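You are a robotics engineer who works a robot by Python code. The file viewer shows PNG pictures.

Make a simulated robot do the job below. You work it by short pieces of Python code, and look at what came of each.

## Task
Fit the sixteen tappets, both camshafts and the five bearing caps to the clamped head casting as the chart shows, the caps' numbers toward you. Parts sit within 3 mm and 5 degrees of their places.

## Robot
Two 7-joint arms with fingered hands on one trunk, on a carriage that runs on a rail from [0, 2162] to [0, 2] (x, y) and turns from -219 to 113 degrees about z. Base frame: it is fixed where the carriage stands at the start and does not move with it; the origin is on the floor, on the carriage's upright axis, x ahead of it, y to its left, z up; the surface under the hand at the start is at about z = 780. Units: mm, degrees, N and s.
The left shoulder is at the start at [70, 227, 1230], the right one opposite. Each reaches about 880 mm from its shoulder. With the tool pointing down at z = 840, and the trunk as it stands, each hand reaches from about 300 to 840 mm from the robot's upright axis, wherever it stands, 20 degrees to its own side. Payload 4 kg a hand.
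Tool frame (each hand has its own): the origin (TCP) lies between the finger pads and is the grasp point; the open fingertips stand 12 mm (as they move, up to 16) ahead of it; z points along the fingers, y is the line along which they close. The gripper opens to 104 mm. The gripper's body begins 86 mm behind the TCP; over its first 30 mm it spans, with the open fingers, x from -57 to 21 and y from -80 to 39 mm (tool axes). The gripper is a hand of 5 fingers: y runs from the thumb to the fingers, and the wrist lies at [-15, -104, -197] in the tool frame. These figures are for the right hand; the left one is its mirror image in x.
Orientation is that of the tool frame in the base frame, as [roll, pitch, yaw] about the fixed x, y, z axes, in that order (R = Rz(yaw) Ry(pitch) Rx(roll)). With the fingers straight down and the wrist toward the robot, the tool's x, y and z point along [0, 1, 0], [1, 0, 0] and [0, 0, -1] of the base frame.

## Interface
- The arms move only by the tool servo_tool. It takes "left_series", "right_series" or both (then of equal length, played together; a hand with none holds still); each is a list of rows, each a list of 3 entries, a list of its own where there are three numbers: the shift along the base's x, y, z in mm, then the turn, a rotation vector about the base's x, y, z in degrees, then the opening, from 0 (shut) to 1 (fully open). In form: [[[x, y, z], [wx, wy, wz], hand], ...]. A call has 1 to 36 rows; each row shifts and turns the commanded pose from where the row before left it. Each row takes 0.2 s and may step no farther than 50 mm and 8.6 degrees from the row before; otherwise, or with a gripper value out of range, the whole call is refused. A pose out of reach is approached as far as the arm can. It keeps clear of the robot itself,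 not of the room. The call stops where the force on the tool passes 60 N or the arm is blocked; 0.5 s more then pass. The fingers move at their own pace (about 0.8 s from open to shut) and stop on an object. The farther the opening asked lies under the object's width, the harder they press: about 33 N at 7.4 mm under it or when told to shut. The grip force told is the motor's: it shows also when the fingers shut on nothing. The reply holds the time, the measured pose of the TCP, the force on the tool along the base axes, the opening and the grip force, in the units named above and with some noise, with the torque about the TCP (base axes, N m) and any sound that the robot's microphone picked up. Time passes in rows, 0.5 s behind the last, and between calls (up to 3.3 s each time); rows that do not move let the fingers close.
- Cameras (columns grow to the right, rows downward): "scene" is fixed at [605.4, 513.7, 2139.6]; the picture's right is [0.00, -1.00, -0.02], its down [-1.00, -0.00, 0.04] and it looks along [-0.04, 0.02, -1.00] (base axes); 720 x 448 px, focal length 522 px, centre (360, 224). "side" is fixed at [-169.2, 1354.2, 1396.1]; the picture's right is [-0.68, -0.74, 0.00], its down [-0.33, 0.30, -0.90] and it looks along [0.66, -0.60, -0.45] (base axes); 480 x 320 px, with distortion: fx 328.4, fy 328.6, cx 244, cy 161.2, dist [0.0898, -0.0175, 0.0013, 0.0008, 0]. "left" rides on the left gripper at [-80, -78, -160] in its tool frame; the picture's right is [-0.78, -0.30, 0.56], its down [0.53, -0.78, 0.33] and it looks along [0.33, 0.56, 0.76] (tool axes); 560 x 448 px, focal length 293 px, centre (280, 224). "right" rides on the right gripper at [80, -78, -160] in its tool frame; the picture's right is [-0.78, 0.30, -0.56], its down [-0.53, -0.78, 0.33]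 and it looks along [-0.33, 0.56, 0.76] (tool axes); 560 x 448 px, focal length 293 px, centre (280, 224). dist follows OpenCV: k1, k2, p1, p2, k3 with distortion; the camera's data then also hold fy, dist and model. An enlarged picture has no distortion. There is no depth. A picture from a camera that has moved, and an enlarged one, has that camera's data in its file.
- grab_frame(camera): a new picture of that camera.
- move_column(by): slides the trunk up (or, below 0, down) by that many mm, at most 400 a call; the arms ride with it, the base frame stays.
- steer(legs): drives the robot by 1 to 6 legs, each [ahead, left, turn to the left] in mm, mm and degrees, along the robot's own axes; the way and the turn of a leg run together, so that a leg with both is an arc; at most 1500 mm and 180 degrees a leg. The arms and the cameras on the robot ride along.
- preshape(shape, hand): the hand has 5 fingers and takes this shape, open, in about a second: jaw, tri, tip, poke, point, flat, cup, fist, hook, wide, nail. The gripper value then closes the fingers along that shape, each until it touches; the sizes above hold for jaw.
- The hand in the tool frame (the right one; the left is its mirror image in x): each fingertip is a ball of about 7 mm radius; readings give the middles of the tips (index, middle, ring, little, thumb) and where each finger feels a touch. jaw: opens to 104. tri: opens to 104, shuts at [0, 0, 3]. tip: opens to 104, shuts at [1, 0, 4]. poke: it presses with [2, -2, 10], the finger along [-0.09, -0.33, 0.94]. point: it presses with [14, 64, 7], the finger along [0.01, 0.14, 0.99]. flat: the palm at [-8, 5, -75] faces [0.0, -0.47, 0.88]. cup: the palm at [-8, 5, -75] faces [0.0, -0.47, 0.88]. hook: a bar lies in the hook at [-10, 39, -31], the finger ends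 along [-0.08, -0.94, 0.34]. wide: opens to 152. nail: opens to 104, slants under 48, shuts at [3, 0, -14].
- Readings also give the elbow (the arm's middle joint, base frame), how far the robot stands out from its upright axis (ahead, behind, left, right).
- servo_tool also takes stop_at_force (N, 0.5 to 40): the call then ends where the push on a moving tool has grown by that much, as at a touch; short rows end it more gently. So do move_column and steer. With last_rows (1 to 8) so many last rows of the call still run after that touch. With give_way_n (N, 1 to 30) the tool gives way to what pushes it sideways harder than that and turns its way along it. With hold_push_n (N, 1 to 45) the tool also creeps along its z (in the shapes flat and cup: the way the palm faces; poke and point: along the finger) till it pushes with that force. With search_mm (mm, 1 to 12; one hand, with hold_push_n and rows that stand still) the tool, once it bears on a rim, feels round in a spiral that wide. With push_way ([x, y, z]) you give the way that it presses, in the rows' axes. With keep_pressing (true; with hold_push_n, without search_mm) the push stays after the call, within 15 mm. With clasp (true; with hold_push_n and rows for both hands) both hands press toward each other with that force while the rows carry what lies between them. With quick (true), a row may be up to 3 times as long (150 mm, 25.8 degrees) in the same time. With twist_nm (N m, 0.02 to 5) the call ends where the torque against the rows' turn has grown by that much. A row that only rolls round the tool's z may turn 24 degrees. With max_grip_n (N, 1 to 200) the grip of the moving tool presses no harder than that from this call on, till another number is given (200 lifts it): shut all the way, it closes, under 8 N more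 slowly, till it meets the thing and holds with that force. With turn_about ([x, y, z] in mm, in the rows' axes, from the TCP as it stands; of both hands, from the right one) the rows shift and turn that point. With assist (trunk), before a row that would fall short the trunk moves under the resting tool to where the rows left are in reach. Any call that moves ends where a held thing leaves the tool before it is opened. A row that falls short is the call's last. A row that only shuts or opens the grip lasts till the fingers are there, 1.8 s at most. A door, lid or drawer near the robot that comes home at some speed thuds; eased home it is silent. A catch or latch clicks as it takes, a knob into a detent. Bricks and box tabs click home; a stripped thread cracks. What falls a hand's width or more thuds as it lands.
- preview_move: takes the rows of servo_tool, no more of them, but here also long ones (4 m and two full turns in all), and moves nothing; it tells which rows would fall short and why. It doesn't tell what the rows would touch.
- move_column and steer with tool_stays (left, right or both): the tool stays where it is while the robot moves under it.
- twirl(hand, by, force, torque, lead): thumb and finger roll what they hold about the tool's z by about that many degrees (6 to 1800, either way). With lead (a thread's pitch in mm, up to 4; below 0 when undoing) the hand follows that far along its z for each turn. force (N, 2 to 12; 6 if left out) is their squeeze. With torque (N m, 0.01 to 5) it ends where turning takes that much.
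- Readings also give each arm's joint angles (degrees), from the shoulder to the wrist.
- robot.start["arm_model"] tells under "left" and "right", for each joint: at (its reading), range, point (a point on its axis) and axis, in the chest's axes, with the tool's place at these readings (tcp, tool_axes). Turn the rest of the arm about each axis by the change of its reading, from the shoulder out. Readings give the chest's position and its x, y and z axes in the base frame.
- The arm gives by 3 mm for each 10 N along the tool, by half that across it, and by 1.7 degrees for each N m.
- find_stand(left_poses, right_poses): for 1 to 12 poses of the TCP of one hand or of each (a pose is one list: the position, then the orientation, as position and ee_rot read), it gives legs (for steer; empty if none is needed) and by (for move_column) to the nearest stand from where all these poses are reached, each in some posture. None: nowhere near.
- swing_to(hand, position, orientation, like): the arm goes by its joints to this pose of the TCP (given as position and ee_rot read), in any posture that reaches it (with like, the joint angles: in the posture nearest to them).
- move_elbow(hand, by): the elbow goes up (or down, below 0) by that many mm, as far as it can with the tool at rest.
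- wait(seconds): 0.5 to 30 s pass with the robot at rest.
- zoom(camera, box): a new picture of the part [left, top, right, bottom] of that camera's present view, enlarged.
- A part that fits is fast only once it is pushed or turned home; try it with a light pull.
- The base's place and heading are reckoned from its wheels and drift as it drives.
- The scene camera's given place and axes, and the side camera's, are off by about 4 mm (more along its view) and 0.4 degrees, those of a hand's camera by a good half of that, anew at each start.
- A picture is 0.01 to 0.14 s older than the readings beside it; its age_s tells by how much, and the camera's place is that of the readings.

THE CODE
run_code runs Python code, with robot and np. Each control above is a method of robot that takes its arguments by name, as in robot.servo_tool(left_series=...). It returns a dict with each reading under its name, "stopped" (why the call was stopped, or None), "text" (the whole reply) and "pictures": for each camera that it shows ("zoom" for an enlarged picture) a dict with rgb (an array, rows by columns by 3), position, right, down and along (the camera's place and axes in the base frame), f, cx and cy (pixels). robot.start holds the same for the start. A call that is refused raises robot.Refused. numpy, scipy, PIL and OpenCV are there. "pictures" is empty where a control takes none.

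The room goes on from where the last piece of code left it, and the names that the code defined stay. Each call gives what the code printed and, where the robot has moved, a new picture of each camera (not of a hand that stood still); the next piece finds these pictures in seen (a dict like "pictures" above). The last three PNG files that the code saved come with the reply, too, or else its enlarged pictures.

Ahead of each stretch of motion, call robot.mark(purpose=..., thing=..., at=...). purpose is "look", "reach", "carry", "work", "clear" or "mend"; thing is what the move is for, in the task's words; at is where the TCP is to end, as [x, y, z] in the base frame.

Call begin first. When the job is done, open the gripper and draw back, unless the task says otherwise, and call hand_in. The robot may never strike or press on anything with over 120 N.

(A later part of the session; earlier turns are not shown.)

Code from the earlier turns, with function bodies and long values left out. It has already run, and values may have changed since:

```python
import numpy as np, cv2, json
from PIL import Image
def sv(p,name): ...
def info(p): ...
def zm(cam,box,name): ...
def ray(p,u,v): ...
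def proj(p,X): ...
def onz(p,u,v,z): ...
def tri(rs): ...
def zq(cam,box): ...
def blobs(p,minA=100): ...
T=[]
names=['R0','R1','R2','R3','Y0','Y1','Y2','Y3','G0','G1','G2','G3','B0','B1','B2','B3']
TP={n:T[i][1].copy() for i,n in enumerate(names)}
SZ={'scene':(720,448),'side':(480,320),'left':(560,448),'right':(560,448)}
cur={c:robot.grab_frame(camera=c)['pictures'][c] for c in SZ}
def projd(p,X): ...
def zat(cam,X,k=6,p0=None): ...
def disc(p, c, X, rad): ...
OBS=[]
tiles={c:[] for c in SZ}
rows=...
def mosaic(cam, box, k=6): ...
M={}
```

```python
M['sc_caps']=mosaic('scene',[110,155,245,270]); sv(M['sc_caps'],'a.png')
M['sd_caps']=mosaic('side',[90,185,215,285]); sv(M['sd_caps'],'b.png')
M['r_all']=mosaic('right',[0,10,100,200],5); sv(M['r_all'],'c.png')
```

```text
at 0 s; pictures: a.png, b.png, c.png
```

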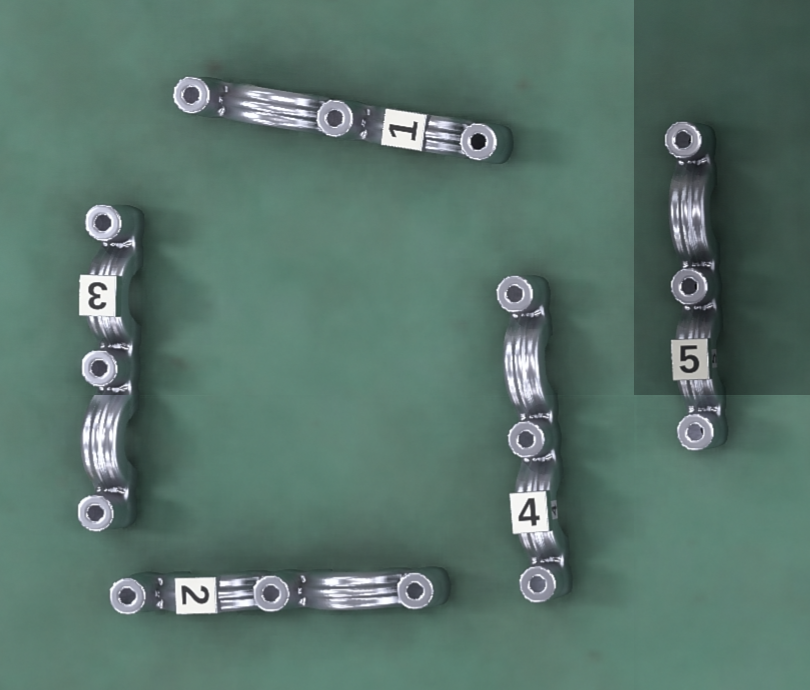

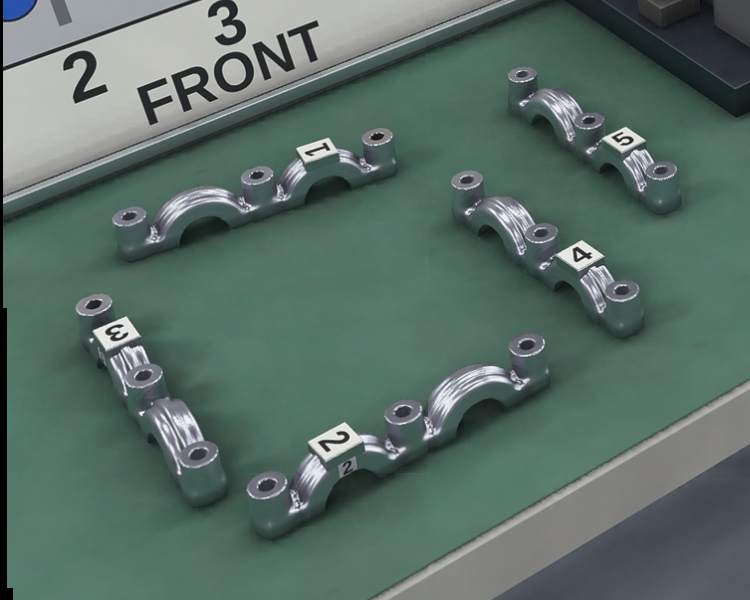

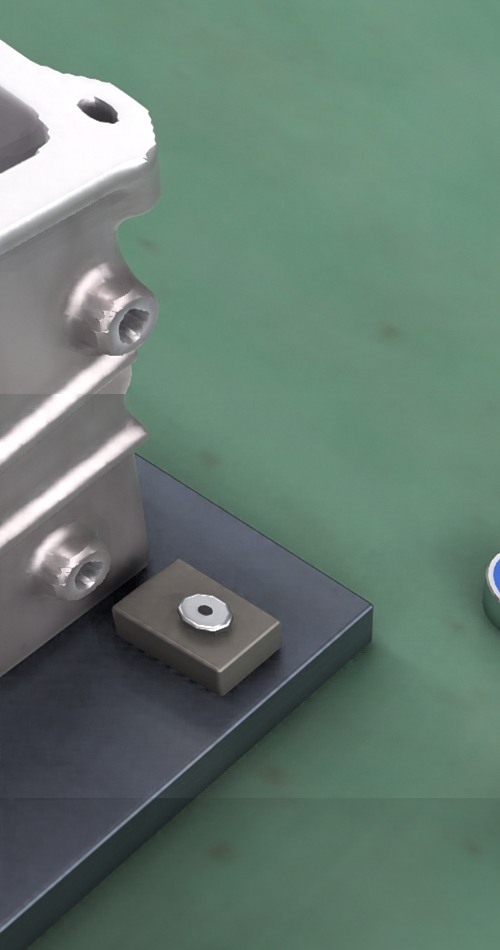

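```python
from scipy.spatial.transform import Rotation as Rot
from scipy.optimize import least_squares
OB=[]  # name, cam, pic, uv, sigma px
def meta(p): return {k:v for k,v in p.items() if k!='rgb'}
def add(n,cam,p,uv,s=1.0): OB.append((n,cam,meta(p),np.array(uv,float),s))
for n,cam,p,uv,_ in OBS:
    if n=='G3' or (cam=='side' and n=='Y2'): continue
    add(n,cam,p,uv+.5,1.0 if cam!='side' else 1.5)
def addl(cam,key,d,s=1.2):
    for n,uv in d.items(): add(n,cam,M[key],uv,s)
addl('scene','sc_head',dict(rb1=(95,66),rb2=(476,66),rb3=(743,65),rb4=(1046,64),rb5=(1284,63),rf1=(99,579),rf2=(477,579),rf3=(742,580),rf4=(1044,580),rf5=(1282,580),
 t1=(156,354),t2=(431,354),t3=(709,354),t4=(986,353),t5=(1256,353),db1=(152,189),db2=(429,189),db3=(710,189),db4=(987,188),db5=(1259,187),df1=(154,516),df2=(430,516),df3=(710,516),df4=(987,516),df5=(1258,516),
 s1=(296,355),s2=(571,355),s3=(847,355),s4=(1120,354)))
addl('side','sd_head',dict(rb1=(65,200),rb2=(251,139),rb3=(371,103),rb4=(494,66),rb5=(582,40),rf1=(262,300),rf2=(464,228),rf3=(583,184),rf4=(706,138),rf5=(793,106),
 t1=(197,261),t2=(340,211),t3=(469,168),t4=(584,128),t5=(691,94),db1=(134,219),db2=(274,175),db3=(403,134),db4=(517,97),db5=(618,64),s1=(270,245),s2=(405,199),s3=(527,156),s4=(636,119)))
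addl('left','l_head',dict(rb3=(234,461),rb4=(464,254),rb5=(672,68),rf4=(640,652),rf5=(924,443),t4=(522,513),t5=(791,297),db5=(711,170),db4=(466,383),df5=(871,419),df4=(570,644),s4=(664,420),cl=(929,285)),1.5)
addl('right','r_all',dict(rb5=(97,110),cl=(205,610)),1.5)
addl('scene','sc_caps',dict(c1n=(479,142),c1m=(335,118),c1f=(191,95),c2n=(127,596),c2m=(271,594),c2f=(415,591),c3n=(103,222),c3m=(99,368),c3f=(95,513),c4n=(537,584),c4m=(526,439),c4f=(515,293),c5n=(695,432),c5m=(689,286),c5f=(683,140)))
addl('side','sd_caps',dict(c1n=(377,137),c1m=(257,175),c1f=(129,216),c2n=(267,485),c2m=(403,412),c2f=(527,345),c3n=(94,304),c3m=(143,376),c3f=(198,454),c4n=(622,291),c4m=(541,233),c4f=(467,181),c5n=(661,171),c5m=(590,121),c5f=(523,76)))
CAMS=['scene','side','left','right']
CAL={c:np.zeros(6) for c in CAMS}
def corr(p,cam,c=None):
    c=CAL[cam] if c is None else c
    R=np.array([p['right'],p['down'],p['along']],float).T
    U,_,Vt=np.linalg.svd(R);R=U@Vt
    q=dict(p); q['position']=np.array(p['position'])+R@c[:3]; R2=R@Rot.from_rotvec(np.radians(c[3:])).as_matrix()
    q['right'],q['down'],q['along']=R2.T; return q
GROUPS={'tab':['R1','Y0','Y1','Y2','Y3','G0','G1','B0','B2'],'mat':['R2','R3','G2','B3'],'rim':['r%s%d'%(a,i) for a in 'bf' for i in range(1,6)],'tow':['t%d'%i for i in range(1,6)],
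 'dow':['d%s%d'%(a,i) for a in 'bf' for i in range(1,6)],'sp':['s%d'%i for i in range(1,5)],'cap':['c%d%s'%(i,a) for i in range(1,6) for a in 'nf'],'capm':['c%dm'%i for i in range(1,6)]}
P={}
def BA(verbose=True):
    global P
    ns=sorted({o[0] for o in OB}); ix={n:i for i,n in enumerate(ns)}
    X0=[]
    for n in ns:
        if n in P: X0.append(P[n]);continue
        rs=[ray(corr(o[2],o[1]),*o[3]) for o in OB if o[0]==n]
        X0.append(tri(rs)[0] if len(rs)>1 else rs[0][0]+rs[0][1]*1250)
    pics=[];pk={}
    for o in OB:
        k=(o[1],tuple(o[2]['position']))
        if o[1] in('left','right') and k not in pk: pk[k]=len(pk)
    I=np.array([ix[o[0]] for o in OB]);C=np.array([CAMS.index(o[1]) for o in OB]);K=np.array([pk.get((o[1],tuple(o[2]['position'])),-1) for o in OB])
    R0=[]
    for o in OB:
        U,_,Vt=np.linalg.svd(np.array([o[2]['right'],o[2]['down'],o[2]['along']],float).T);R0.append(U@Vt)
    R0=np.array(R0);O=np.array([o[2]['position'] for o in OB],float);F=np.array([o[2]['f'] for o in OB]);CC=np.array([[o[2]['cx'],o[2]['cy']] for o in OB]);UV=np.array([o[3] for o in OB]);S=np.array([o[4] for o in OB])
    sg=np.array([[3,3,5,.3,.3,.3]]*2+[[1.8,1.8,2.5,.2,.2,.2]]*2); sk=np.array([.3,.3,.3,.04,.04,.04])
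    def f(x,raw=False):
        c=x[:24].reshape(4,6);e=np.vstack([x[24:24+6*len(pk)].reshape(-1,6),np.zeros(6)]);X=x[24+6*len(pk):].reshape(-1,3)
        cc=c[C]+e[K]
        d=np.einsum('nji,nj->ni',R0,X[I]-O)-cc[:,:3]
        d=Rot.from_rotvec(-np.radians(cc[:,3:])).apply(d)
        r=CC+F[:,None]*d[:,:2]/d[:,2:]-UV
        if raw: return r
        g=[]
        for k,l in GROUPS.items():
            z=X[[ix[n] for n in l if n in ix],2]; g.append((z-z.mean())/.2)
        return np.concatenate([(r/S[:,None]).ravel(),(c/sg).ravel(),(e[:-1]/sk).ravel()]+g)
    x0=np.concatenate([np.concatenate([CAL[c] for c in CAMS]),np.zeros(6*len(pk)),np.ravel(X0)])
    s=least_squares(f,x0,loss='soft_l1',f_scale=2,x_scale='jac')
    for i,c in enumerate(CAMS): CAL[c]=s.x[6*i:6*i+6]
    X=s.x[24+6*len(pk):].reshape(-1,3);P={n:X[ix[n]] for n in ns}
    r=f(s.x,True)
    if verbose:
        for c in CAMS: print(c,CAL[c].round(2),'rms',np.sqrt((r[C==CAMS.index(c)]**2).mean()).round(2))
        for o,rr in zip(OB,r):
            if np.linalg.norm(rr)>3*o[4]: print('out',o[0],o[1],rr.round(1))
BA()
for n,X in P.items(): print(n,X.round(1))
```

```text
scene [-2.19  1.69 -3.   -0.31  0.08  0.08] rms 0.34
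side [-1.07 -0.51  5.25  0.03 -0.21 -0.05] rms 0.91
left [ 0.53  0.23 -3.35  0.06 -0.01  0.07] rms 0.54
right [-0.42 -0.53  2.84  0.04  0.08 -0.06] rms 0.16
out rb1 side [-3.  -2.8]
out t5 side [-5.6 -0.5]
B0 [847.6 242.9 796.1]
B1 [668.3 198.2 804.2]
B2 [529.6 -40.8 796.1]
B3 [471.2 170.2 804.1]
G0 [822.6  56.4 796.1]
G1 [787.3 178.9 796.1]
G2 [629.3 140.9 804.1]
R0 [674.8  51.1 804.1]
R1 [612.5 -51.2 796.1]
R2 [603.2  69.1 804.1]
R3 [541.7 178.6 804.1]
Y0 [752.   76.4 796.1]
Y1 [552.8 283.3 796.1]
Y2 [500.3 278.1 796.1]
Y3 [425.3  76.1 796.1]
c1f [ 686.5 1108.8  801.4]
c1m [ 676.4 1046.5  801.4]
c1n [666.  984.3 801.4]
c2f [ 472.  1014.9  801.4]
c2m [ 470.7 1077.8  801.4]
c2n [ 469.7 1140.7  801.4]
c3f [ 505.9 1154.1  801.4]
c3m [ 568.7 1151.2  801.4]
c3n [ 631.8 1148.1  801.4]
c4f [600.8 969.6 801.3]
c4m [537.9 965.5 801.4]
c4n [474.9 961.5 801.4]
c5f [666.4 895.8 801.3]
c5m [603.7 893.8 801.4]
c5n [540.9 892.1 801.4]
cl [767.4 286.  817. ]
db1 [745.  748.8 935.2]
db2 [744.7 642.1 935.2]
db3 [744.2 534.  935.2]
db4 [744.3 427.5 935.2]
db5 [744.4 323.8 935.2]
df1 [619.2 749.1 935.2]
df2 [619.1 642.2 935.2]
df3 [618.9 534.1 935.2]
df4 [618.8 427.4 935.2]
df5 [618.4 323.8 935.1]
rb1 [790.6 768.8 941.6]
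rb2 [790.6 623.4 941.7]
rb3 [790.4 521.5 941.7]
rb4 [790.1 406.3 941.7]
rb5 [790.  315.9 941.6]
rf1 [595.1 769.5 941.7]
rf2 [594.5 623.2 941.7]
rf3 [594.2 521.7 941.6]
rf4 [594.3 406.4 941.7]
rf5 [594.2 315.8 941.7]
s1 [682.  695.5 923.6]
s2 [681.7 588.4 923.5]
s3 [681.4 481.1 923.6]
s4 [681.3 375.4 923.5]
t1 [682.  749.  929.9]
t2 [681.8 642.  930. ]
t3 [681.4 534.5 929.9]
t4 [681.5 427.7 930. ]
t5 [681. 324. 930.]
at 0 s; pictures: none, as the robot has not moved
```

```python
sc=corr(M['sc_head'],'scene'); lh=corr(M['l_head'],'left'); sd=corr(M['sd_head'],'side')
bx=[246,366,515,636,785,905,1051,1171]
def crop(p,box,k,name,pts=[],circs=[]):
    l,t,r,b=[int(a) for a in box]; im=cv2.resize(p['rgb'][t:b,l:r],None,fx=k,fy=k,interpolation=cv2.INTER_CUBIC)
    for X in pts:
        u=(proj(p,X)-[l,t])*k; cv2.drawMarker(im,tuple(int(round(a)) for a in u),(255,0,0),0,9,1)
    for X,rr in circs:
        a=np.linspace(0,2*np.pi,40,endpoint=False);U=(proj(p,np.array(X)+rr*np.stack([np.cos(a),np.sin(a),0*a],1))-[l,t])*k
        for u in U: cv2.circle(im,tuple(int(round(a)) for a in u),1,(255,0,0),-1)
    if name: Image.fromarray(im).save(name)
    return im
crop(lh,[530,260,890,640],3,'a.png')
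crop(sc,[940,170,1320,540],3,'b.png')
crop(sd,[440,60,720,200],4,'c.png')
```

```text
at 0 s; pictures: a.png, b.png, c.png
```

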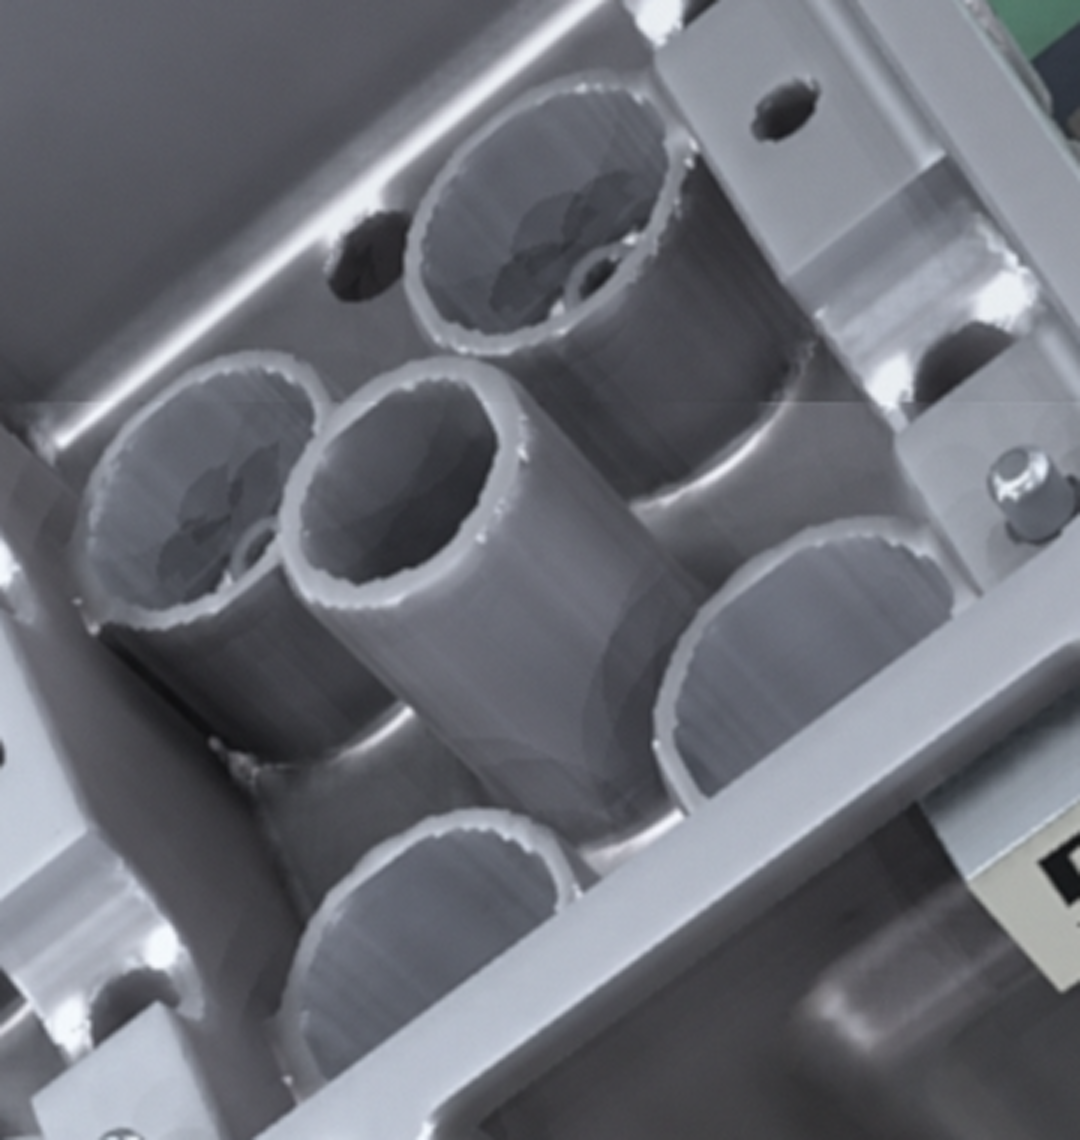

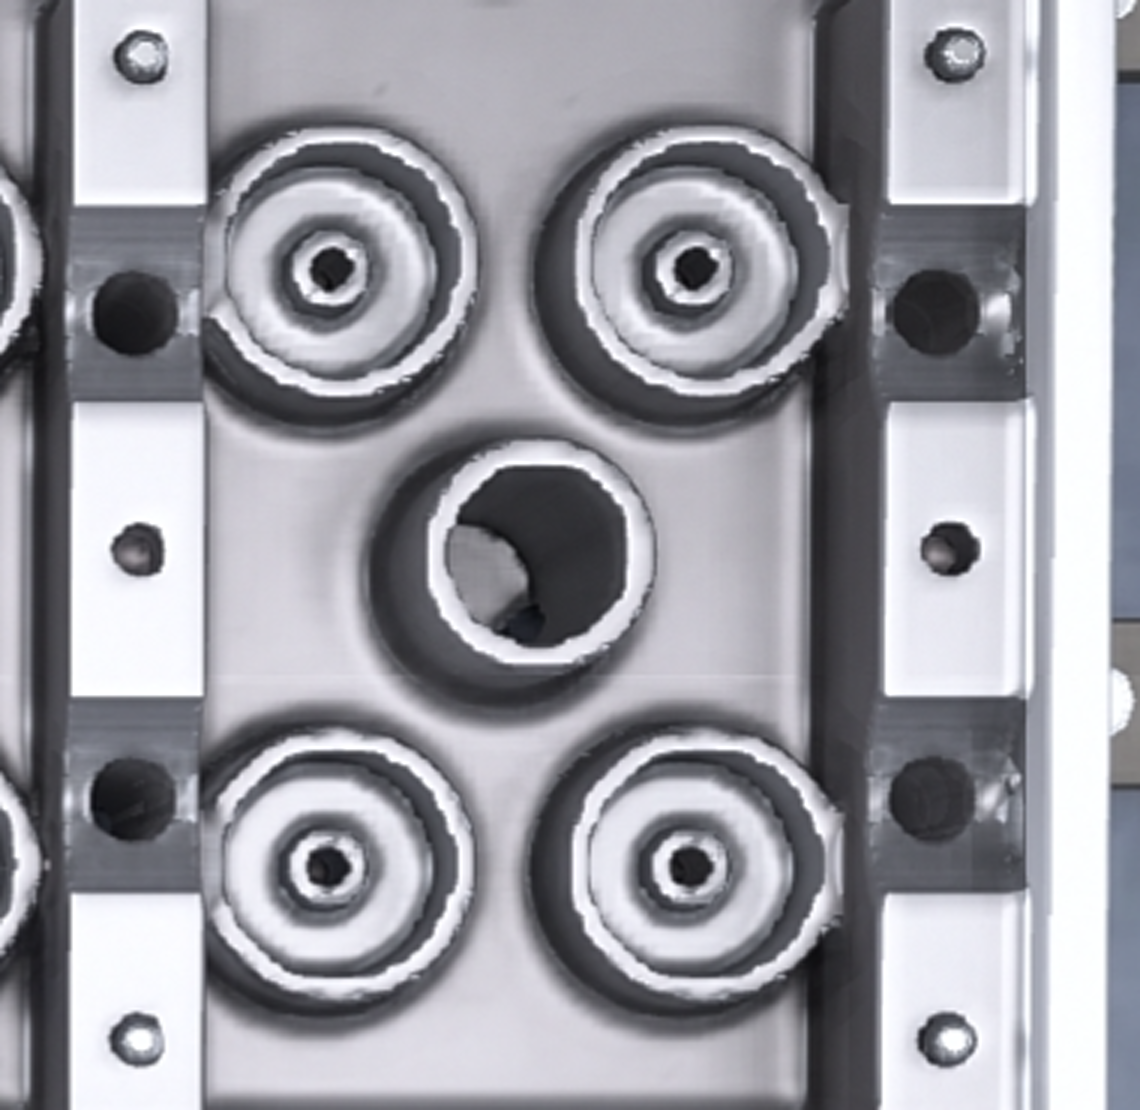

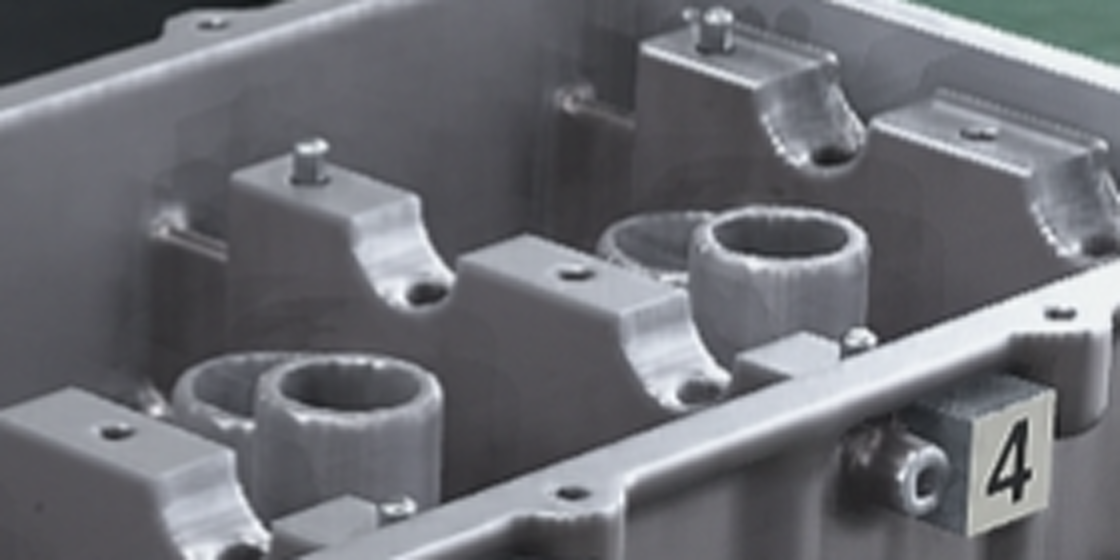

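```python
X,e=tri([ray(lh,711.3,330.8),ray(sc,1176.7,256.7)]);print(X,e)
zb=X[2]
# ring fit in scene picture
g=cv2.cvtColor(sc['rgb'],cv2.COLOR_RGB2GRAY).astype(np.float32)
from scipy.ndimage import map_coordinates, gaussian_filter
from scipy.optimize import minimize
gs=gaussian_filter(g,0.8)
def ring(p,img,X,r,n=90):
    a=np.linspace(0,2*np.pi,n,endpoint=False);U=proj(p,np.array(X)+r*np.stack([np.cos(a),np.sin(a),0*a],1))-.5
    return map_coordinates(img,[U[:,1],U[:,0]],order=1)
BO={}
for row,v in (('b',259),('f',459)):
    for i,u in enumerate(bx):
        X0=onz(sc,u+(u-710)*.013,v,zb)
        best=max(((ring(sc,gs,X0+[dx,dy,0],r).mean()-.5*ring(sc,gs,X0+[dx,dy,0],r-1.8).mean()-.5*ring(sc,gs,X0+[dx,dy,0],r+1.8).mean(),dx,dy,r) for dx in np.arange(-2,2.1,.25) for dy in np.arange(-2,2.1,.25) for r in (16,16.5,17)))
        BO[row+str(i+1)]=X0+[best[1],best[2],0]; print(row,i+1,BO[row+str(i+1)].round(1),np.round(best,1))
crop(lh,[330,260,890,700],2.5,'a.png',circs=[(X,15.5) for X in BO.values()])
crop(sc,[180,170,1320,540],1.3,'b.png',circs=[(X,15.5) for X in BO.values()])
# tappet diameter
for n,cam,p,uv,awh in OBS:
    if cam=='right' and n in('G2','R2'): crop(corr(p,cam),[max(0,uv[0]-110),max(0,uv[1]-110),uv[0]+110,uv[1]+110],4,'c.png',circs=[(P[n],14),(P[n]-[0,0,16],14)])
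```

```text
[720.50599449 351.68631491 905.55189275] [np.float64(0.24173742809337073), np.float64(0.2417374280933929)]
b 1 [721.1 719.2 905.6] [120.9   0.2  -0.8  16.5]
b 2 [720.9 671.4 905.6] [123.9   0.2  -0.5  16.5]
b 3 [720.7 612.  905.6] [138.1   0.2  -0.2  16.5]
b 4 [720.6 564.2 905.6] [142.2   0.2   0.2  16.5]
b 5 [720.6 504.8 905.6] [135.3   0.5   0.2  16.5]
b 6 [720.5 457.1 905.6] [133.5   0.5   0.2  16.5]
b 7 [720.3 399.6 905.6] [112.5   0.5   0.8  16.5]
b 8 [720.2 351.8 905.6] [111.    0.5   0.5  16.5]
f 1 [642.3 719.5 905.6] [112.7   0.2  -1.   16.5]
f 2 [642.2 671.5 905.6] [118.2   0.2  -0.8  16.5]
f 3 [642.1 612.  905.6] [136.1   0.2  -0.5  16.5]
f 4 [642.  564.3 905.6] [143.5   0.2   0.2  16.5]
f 5 [641.9 505.1 905.6] [147.    0.2   0.5  16.5]
f 6 [641.8 457.2 905.6] [140.8   0.2   0.5  16.5]
f 7 [641.7 399.8 905.6] [119.8   0.2   1.2  16.5]
f 8 [641.7 351.9 905.6] [118.5   0.2   1.   16.5]
at 0 s; pictures: a.png, b.png, c.png
```

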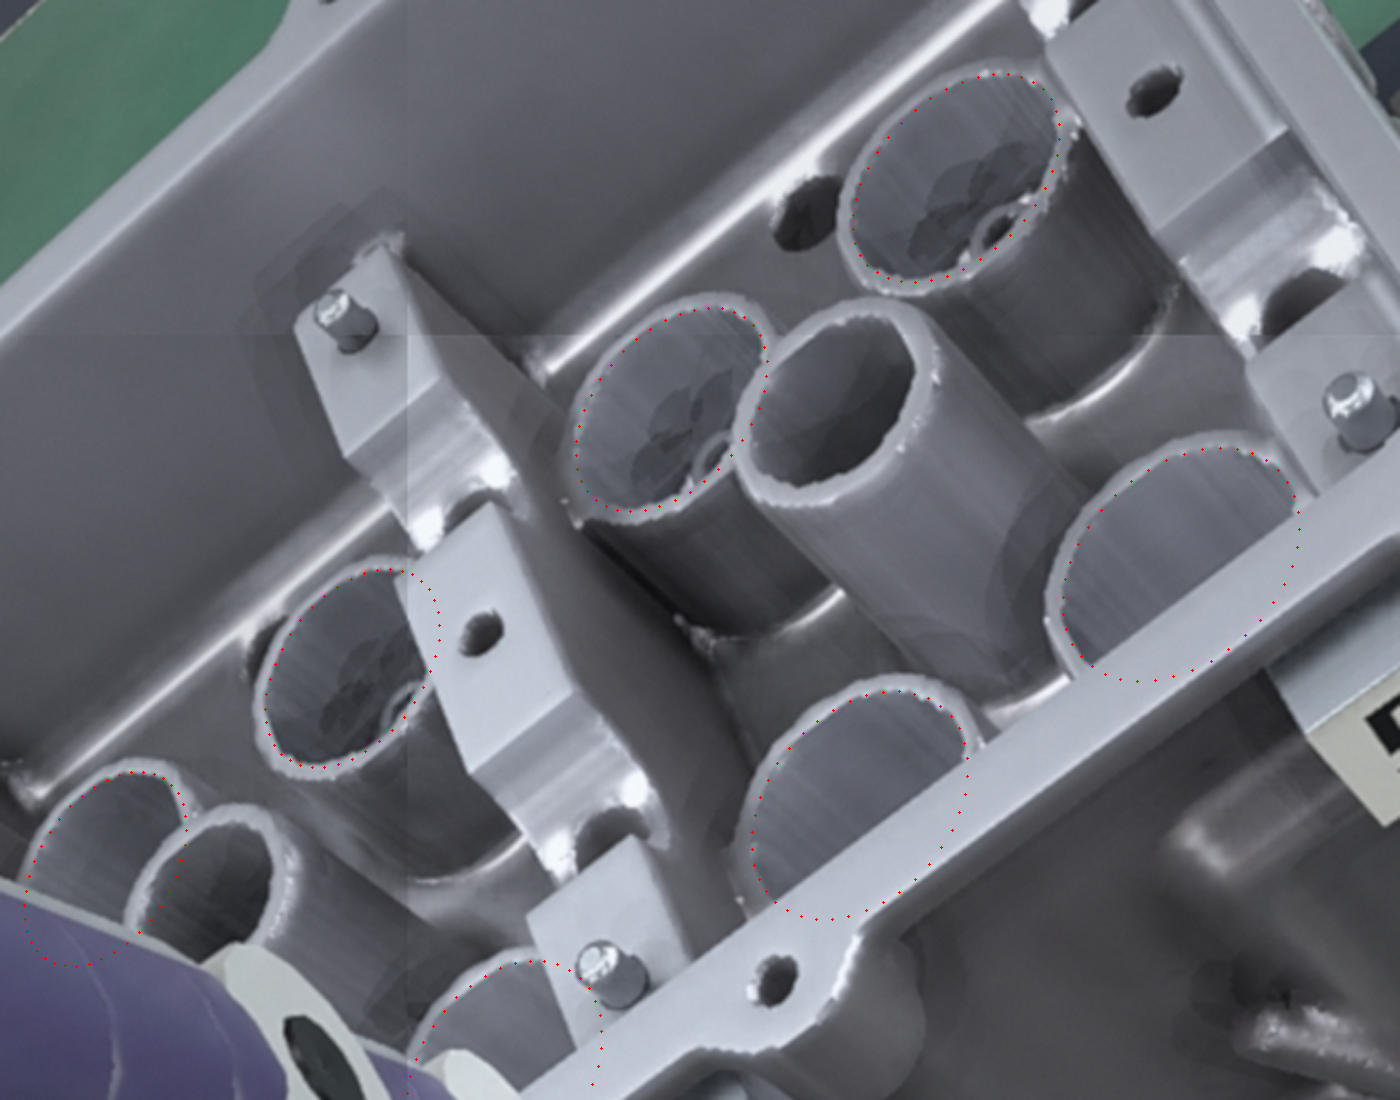

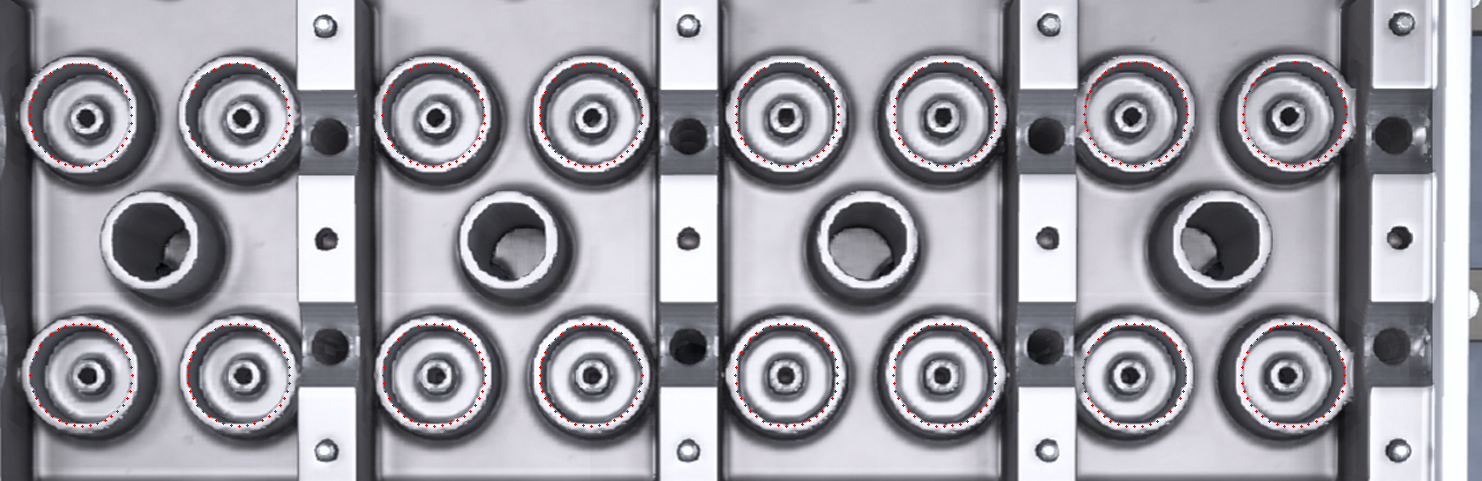

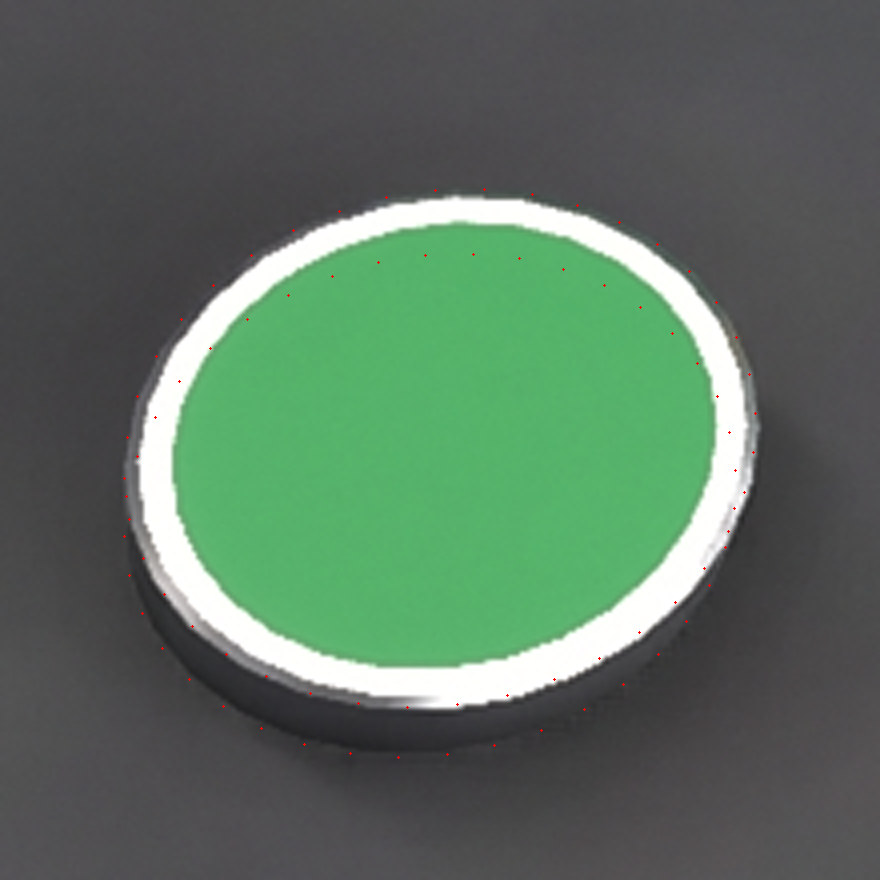

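```python
AM=robot.start['arm_model']
def fk(hand,q):
    m=AM[hand];R=np.eye(3);t=np.zeros(3);pts=[];ax=[]
    for i in range(7):
        p=R@np.array(m['point'][i])+t;a=R@np.array(m['axis'][i]);a/=np.linalg.norm(a);pts.append(p);ax.append(a)
        Ri=Rot.from_rotvec(a*np.radians(q[i]-m['at'][i])).as_matrix();R=Ri@R;t=Ri@(t-p)+p
    return R@np.array(m['tcp'])+t,R@np.array(m['tool_axes']).T,np.array(pts),np.array(ax)
def Rz(a): return Rot.from_euler('z',a,degrees=True).as_matrix()
R0=np.array([[0,1,0],[1,0,0],[0,0,-1.]]).T
def Rt(psi): return Rz(psi)@R0
def ik(hand,X,R,q0,it=60):
    q=np.array(q0,float);rg=np.array(AM[hand]['range']);mid=rg.mean(1);hw=(rg[:,1]-rg[:,0])/2
    for k in range(it):
        p,Rc,pts,ax=fk(hand,q)
        e=np.concatenate([X-p,200*Rot.from_matrix(R@Rc.T).as_rotvec()])
        J=np.vstack([np.cross(ax,p-pts).T,200*ax.T])
        Jp=J.T@np.linalg.inv(J@J.T+100*np.eye(6));n=np.linalg.norm(e)
        if n>80:e*=80/n
        g=-((q-mid)/hw)**5*.15*(k<it-12)
        q=np.clip(q+np.degrees(Jp@e+(np.eye(7)-Jp@J)@g),rg[:,0]+1,rg[:,1]-1)
    return q,n,pts
def tochest(X,R,st):
    yc,h,zc=st;A=Rz(h).T;return A@(np.array(X)-[0,yc,zc]),A@R
P['G3']=np.array([466.5,-5,799.])
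def check(st,hand,poses,q0,show=True):
    worst=[]
    for n,X,R in poses:
        x,r=tochest(X,R,st);q,e,pts=ik(hand,x,r,q0);rg=np.array(AM[hand]['range']);mg=np.minimum(q-rg[:,0],rg[:,1]-q)
        el=Rz(st[1])@pts[3]+[0,st[0],st[2]]
        if show: print(n,q.round(0),'err',round(e,1),'margin',mg.min().round(0),mg.argmin()+1,'elbow',el.round(0),'reach',np.linalg.norm(pts[5]-pts[1]).round(0))
        worst.append((e,mg.min()))
    return worst
PSI={n:0 for n in names};PSI.update(B0=35,G1=10,B1=20,G0=-20,Y0=-15,R0=-15,R1=-25,B2=-25,R2=-15,Y3=-15,G3=0)
poses=[(n,P[n],Rt(PSI[n])) for n in names]+[(n,BO[n]+[0,0,10],Rt(0)) for n in('b1','f1','b8','f8')]
check((490,28,1180),'right',poses,AM['right']['at']);
print(robot.find_stand(right_poses=[list(map(float,X))+[180,0,90+float(PSI.get(n,0))] for n,X,R in poses if n in('B0','G0','R1','Y3','Y2','Y1','b1','f8','B2')])['text'])
```

```text
R0 [  51.   96.  -89.   86. -124.   26. -116.] err 0.0 margin 40.0 5 elbow [ 316.   18. 1191.] reach 512.0
R1 [  48.  103.  -98.   83. -125.   16. -107.] err 0.0 margin 39.0 5 elbow [ 284.    6. 1218.] reach 522.0
R2 [  60.  105. -101.  102. -142.   29.  -99.] err 0.0 margin 22.0 5 elbow [2.700e+02 1.000e+00 1.211e+03] reach 448.0
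R3 [  70.  107. -112.  121. -157.   35.  -97.] err 0.0 margin 7.0 5 elbow [ 252.   -5. 1201.] reach 361.0
Y0 [  59.   83.  -90.   69. -114.   30. -129.] err 0.0 margin 43.0 7 elbow [ 370.   52. 1150.] reach 566.0
Y1 [  49.   91.  -89.  125. -160.   52.  -84.] err 0.0 margin 4.0 5 elbow [ 335.   28. 1173.] reach 342.0
Y2 [  50.   95.  -97.  133. -163.   55.  -77.] err 26.7 margin 1.0 5 elbow [ 318.   19. 1186.] reach 300.0
Y3 [  91.  139. -130.  126. -155.   35. -115.] err 0.0 margin 8.0 2 elbow [6.300e+01 1.000e+00 1.162e+03] reach 337.0
G0 [  63.   69.  -90.   41.  -97.   33. -149.] err 0.0 margin 23.0 7 elbow [ 425.  110. 1116.] reach 632.0
G1 [  62.   75.  -88.   64.  -93.   28. -168.] err 0.0 margin 4.0 7 elbow [ 404.   84. 1130.] reach 580.0
G2 [  54.   99.  -93.  102. -138.   26. -112.] err 0.0 margin 26.0 5 elbow [ 301.   11. 1200.] reach 446.0
G3 [  65.  124. -119.  105. -130.    2. -134.] err 0.0 margin 23.0 2 elbow [ 160.  -10. 1245.] reach 436.0
B0 [  63.   46.  -47.   12.  -84.   52. -171.] err 240.3 margin 1.0 7 elbow [ 478.  226. 1081.] reach 661.0
B1 [  52.   92.  -85.   94. -109.   22. -154.] err 0.0 margin 18.0 7 elbow [ 335.   28. 1176.] reach 479.0
B2 [  74.  117. -118.   98. -140.   23. -105.] err 0.0 margin 24.0 5 elbow [ 192.  -14. 1209.] reach 463.0
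B3 [  90.  123. -130.  130. -159.   39. -110.] err 0.0 margin 5.0 5 elbow [ 152.  -16. 1167.] reach 317.0
b1 [  91.   16. -105.   60. -119.   69.  -98.] err 0.0 margin 39.0 2 elbow [ 496.  415. 1180.] reach 592.0
f1 [  94.   19. -108.   79. -121.   76.  -83.] err 0.0 margin 39.0 3 elbow [ 500.  397. 1196.] reach 535.0
b8 [  81.   74.  -90.  100. -128.   62. -115.] err 0.0 margin 36.0 5 elbow [ 415.   91. 1162.] reach 453.0
f8 [  76.   82.  -87.  118. -133.   68. -106.] err 0.0 margin 26.0 4 elbow [ 383.   61. 1164.] reach 376.0
legs: [[-0.1, 300.2, 0.0], [0.0, 0.0, 60.0]]
by: 0.0
at 0 s; pictures: scene, side
```

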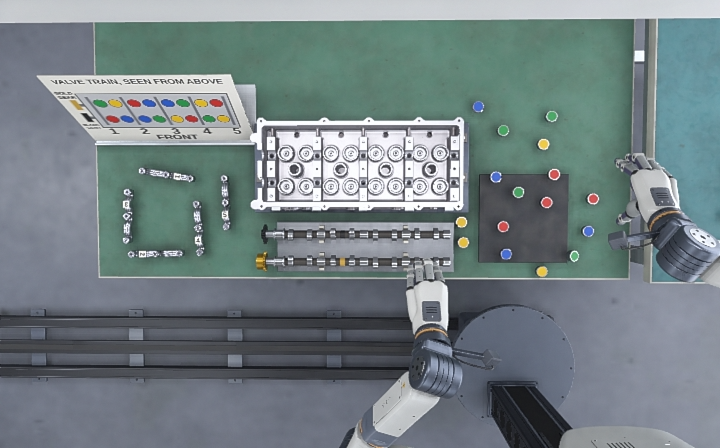

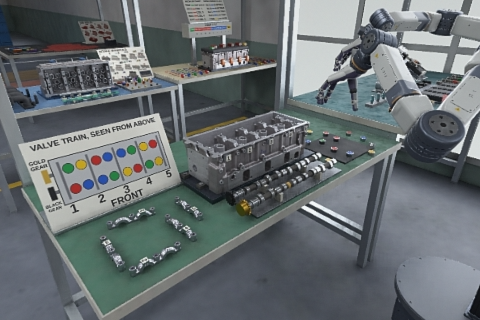

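```python
M['sc_rh']=mosaic('scene',[595,140,720,300],6); sv(M['sc_rh'],'a.png')
M['sd_rh']=mosaic('side',[305,0,480,175],6); sv(M['sd_rh'],'b.png')
M['sc_lh']=mosaic('scene',[390,250,510,410],6); sv(M['sc_lh'],'c.png')
print(proj(corr(M['sc_rh'],'scene'),[[545.3,101.9,1259.9],[623.1,21.5,1099.2],[519,6,1296]]))
print(proj(corr(M['sd_rh'],'side'),[[545.3,101.9,1259.9],[623.1,21.5,1099.2],[519,6,1296],[337.8,311.6,1230.9],[415.5,391.7,1070.4]]))
print(proj(corr(M['sc_lh'],'scene'),[[337.8,311.6,1230.9],[415.5,391.7,1070.4]]))
```

```text
[[138.23833757 583.0672816 ]
 [158.91462483 314.96339178]
 [561.93512627 690.17680239]]
[[319.31141917 216.28128364]
 [248.2734972  432.34017944]
 [440.11718995 151.100982  ]
 [456.53214406 333.97042736]
 [202.71669536 629.8612605 ]]
[[584.71549923 623.07393424]
 [248.67596292 263.08211608]]
at 0 s; pictures: a.png, b.png, c.png
```

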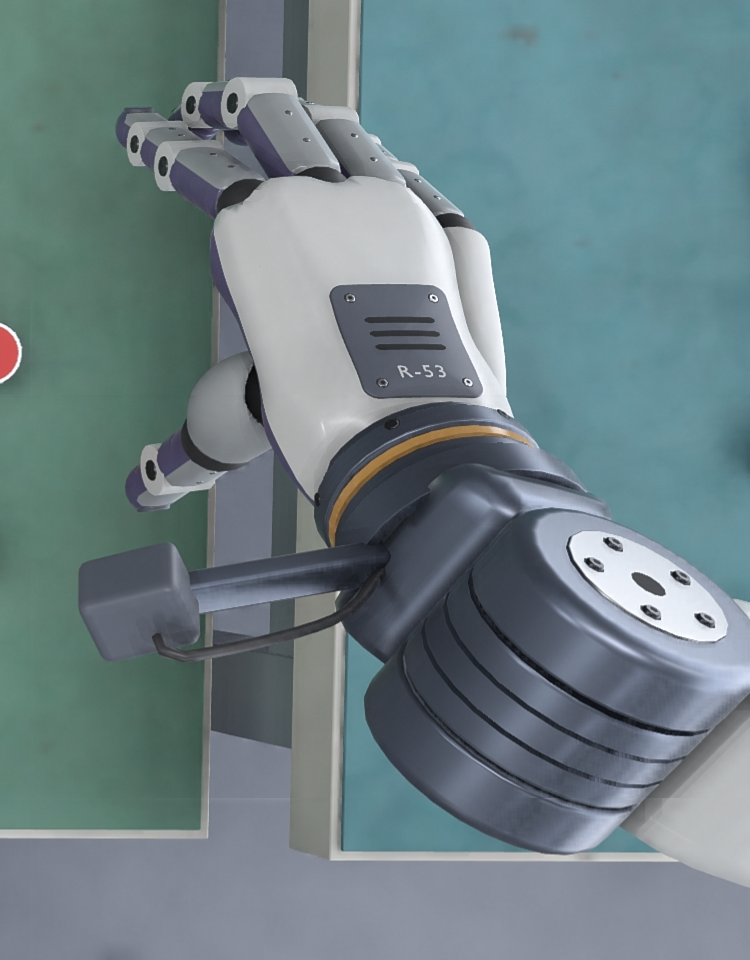

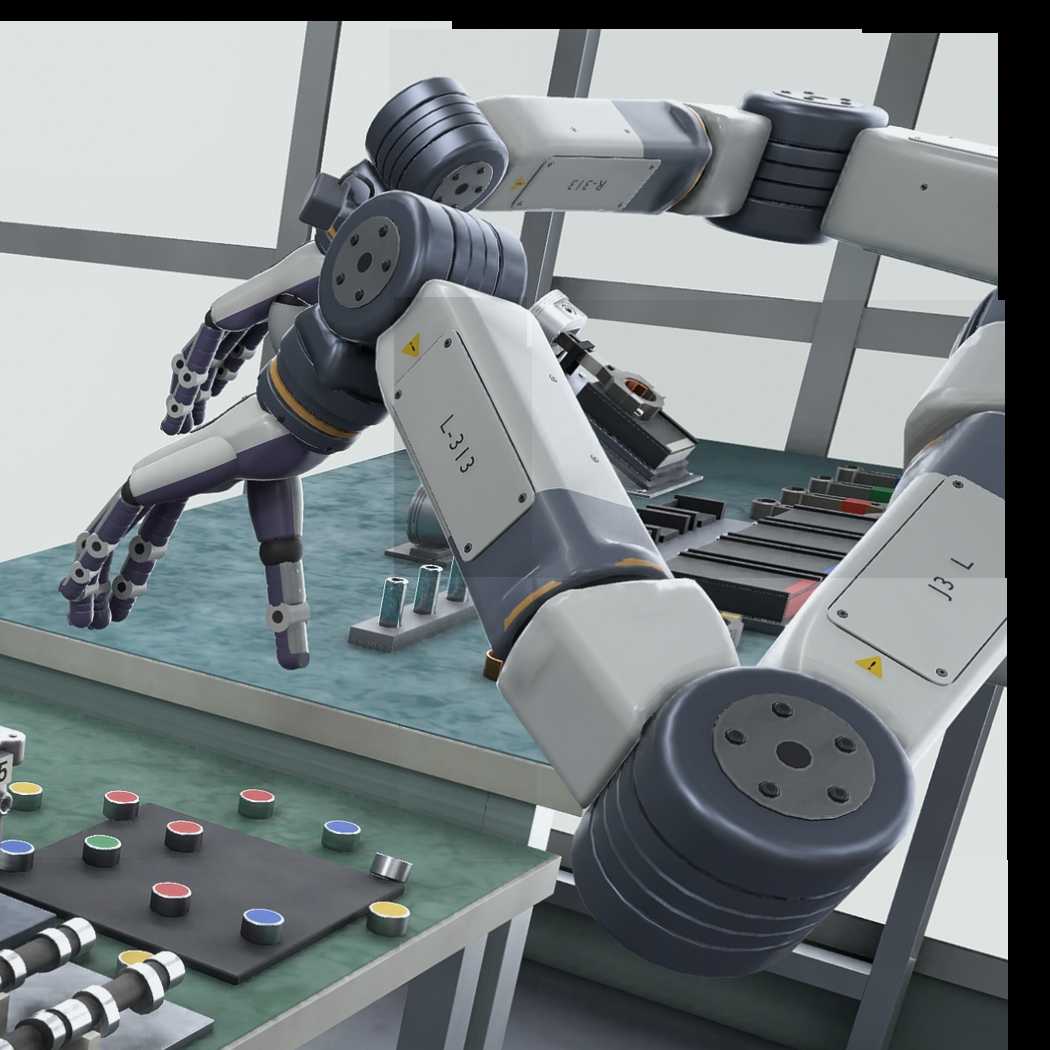

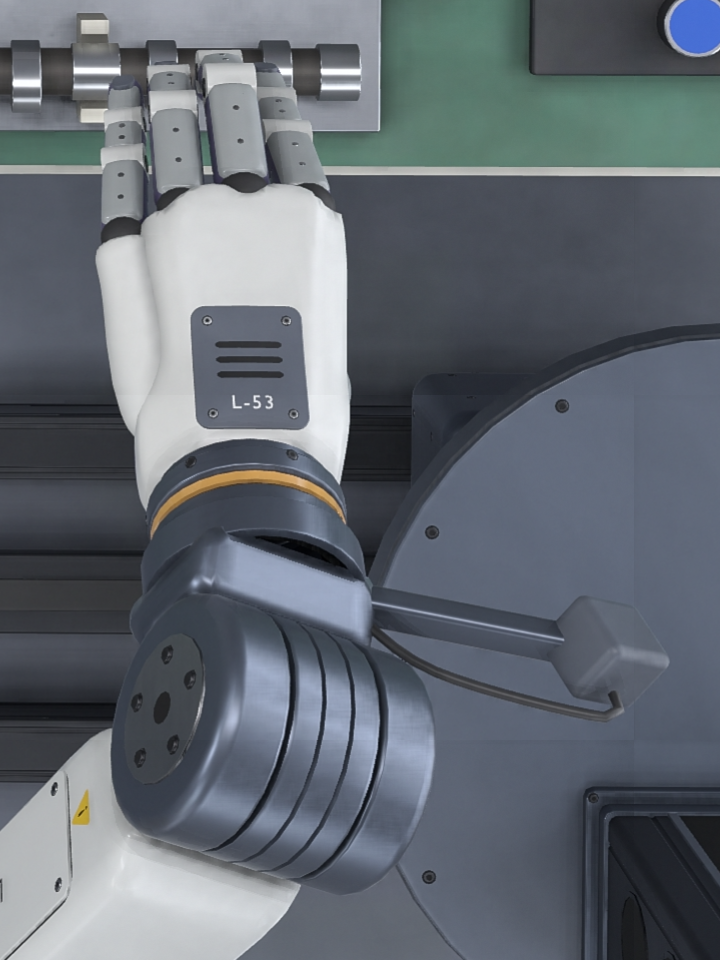

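```python
import itertools,time
opts={'B0':[22],'G0':[-20,0],'R1':[-25,0],'Y3':[-25,0],'Y2':[0,-15,15],'Y1':[0,15],'B3':[-20,0],'b1':[0],'f1':[0],'f8':[0]}
def score(st):
    out={}
    for n,l in opts.items():
        X=P[n] if n in P else BO[n]+[0,0,10]; b=-99
        for psi in l:
            x,r=tochest(X,Rt(psi),st);q,e,pts=ik('right',x,r,[70,70,-90,90,-120,45,-115],30);rg=np.array(AM['right']['range']);mg=np.minimum(q-rg[:,0],rg[:,1]-q).min()
            b=max(b,mg if e<2 else -e/10)
        out[n]=round(float(b))
    return out
res=[];t0=time.time()
for st in itertools.product([380,440,500],[20,30,40],[1130,1180,1230]):
    s=score(st);res.append((min(s.values()),st,s))
    if time.time()-t0>100:break
for r in sorted(res,key=lambda r:-r[0])[:12]:print(r)
print(time.time()-t0)
```

```text
(-1, (380, 30, 1130), {'B0': 0, 'G0': 45, 'R1': 35, 'Y3': 3, 'Y2': 5, 'Y1': 14, 'B3': -1, 'b1': 15, 'f1': 26, 'f8': 28})
(-2, (380, 30, 1180), {'B0': -1, 'G0': 45, 'R1': 35, 'Y3': 1, 'Y2': 5, 'Y1': 6, 'B3': -2, 'b1': 12, 'f1': 25, 'f8': 29})
(-3, (380, 40, 1130), {'B0': 2, 'G0': 49, 'R1': 26, 'Y3': -2, 'Y2': -1, 'Y1': 9, 'B3': -3, 'b1': 39, 'f1': 31, 'f8': 21})
(-4, (380, 20, 1130), {'B0': -3, 'G0': 46, 'R1': 30, 'Y3': 1, 'Y2': 12, 'Y1': 17, 'B3': 3, 'b1': -4, 'f1': 5, 'f8': 35})
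(-4, (380, 40, 1180), {'B0': 0, 'G0': 48, 'R1': 30, 'Y3': -3, 'Y2': 1, 'Y1': 2, 'B3': -4, 'b1': 39, 'f1': 34, 'f8': 22})
(-4, (440, 30, 1130), {'B0': -4, 'G0': 38, 'R1': 36, 'Y3': 9, 'Y2': 5, 'Y1': 14, 'B3': 4, 'b1': 34, 'f1': 33, 'f8': 25})
(-4, (440, 40, 1130), {'B0': -4, 'G0': 39, 'R1': 31, 'Y3': -2, 'Y2': 1, 'Y1': 9, 'B3': 4, 'b1': 37, 'f1': 29, 'f8': 19})
(-5, (380, 30, 1230), {'B0': -4, 'G0': 46, 'R1': 18, 'Y3': -3, 'Y2': -1, 'Y1': -1, 'B3': -5, 'b1': 0, 'f1': 24, 'f8': 23})
(-6, (440, 20, 1130), {'B0': -6, 'G0': 35, 'R1': 38, 'Y3': 10, 'Y2': 10, 'Y1': 19, 'B3': 6, 'b1': 10, 'f1': 21, 'f8': 32})
(-6, (440, 30, 1180), {'B0': -6, 'G0': 39, 'R1': 41, 'Y3': 7, 'Y2': 1, 'Y1': 4, 'B3': -2, 'b1': 33, 'f1': 36, 'f8': 26})
(-6, (440, 40, 1180), {'B0': -6, 'G0': 41, 'R1': 36, 'Y3': -2, 'Y2': -3, 'Y1': -2, 'B3': 1, 'b1': 39, 'f1': 32, 'f8': 20})
(-8, (380, 20, 1180), {'B0': -5, 'G0': 46, 'R1': 37, 'Y3': -4, 'Y2': 8, 'Y1': 10, 'B3': 3, 'b1': -8, 'f1': 4, 'f8': 31})
5.664435863494873
at 0 s; pictures: none, as the robot has not moved
```

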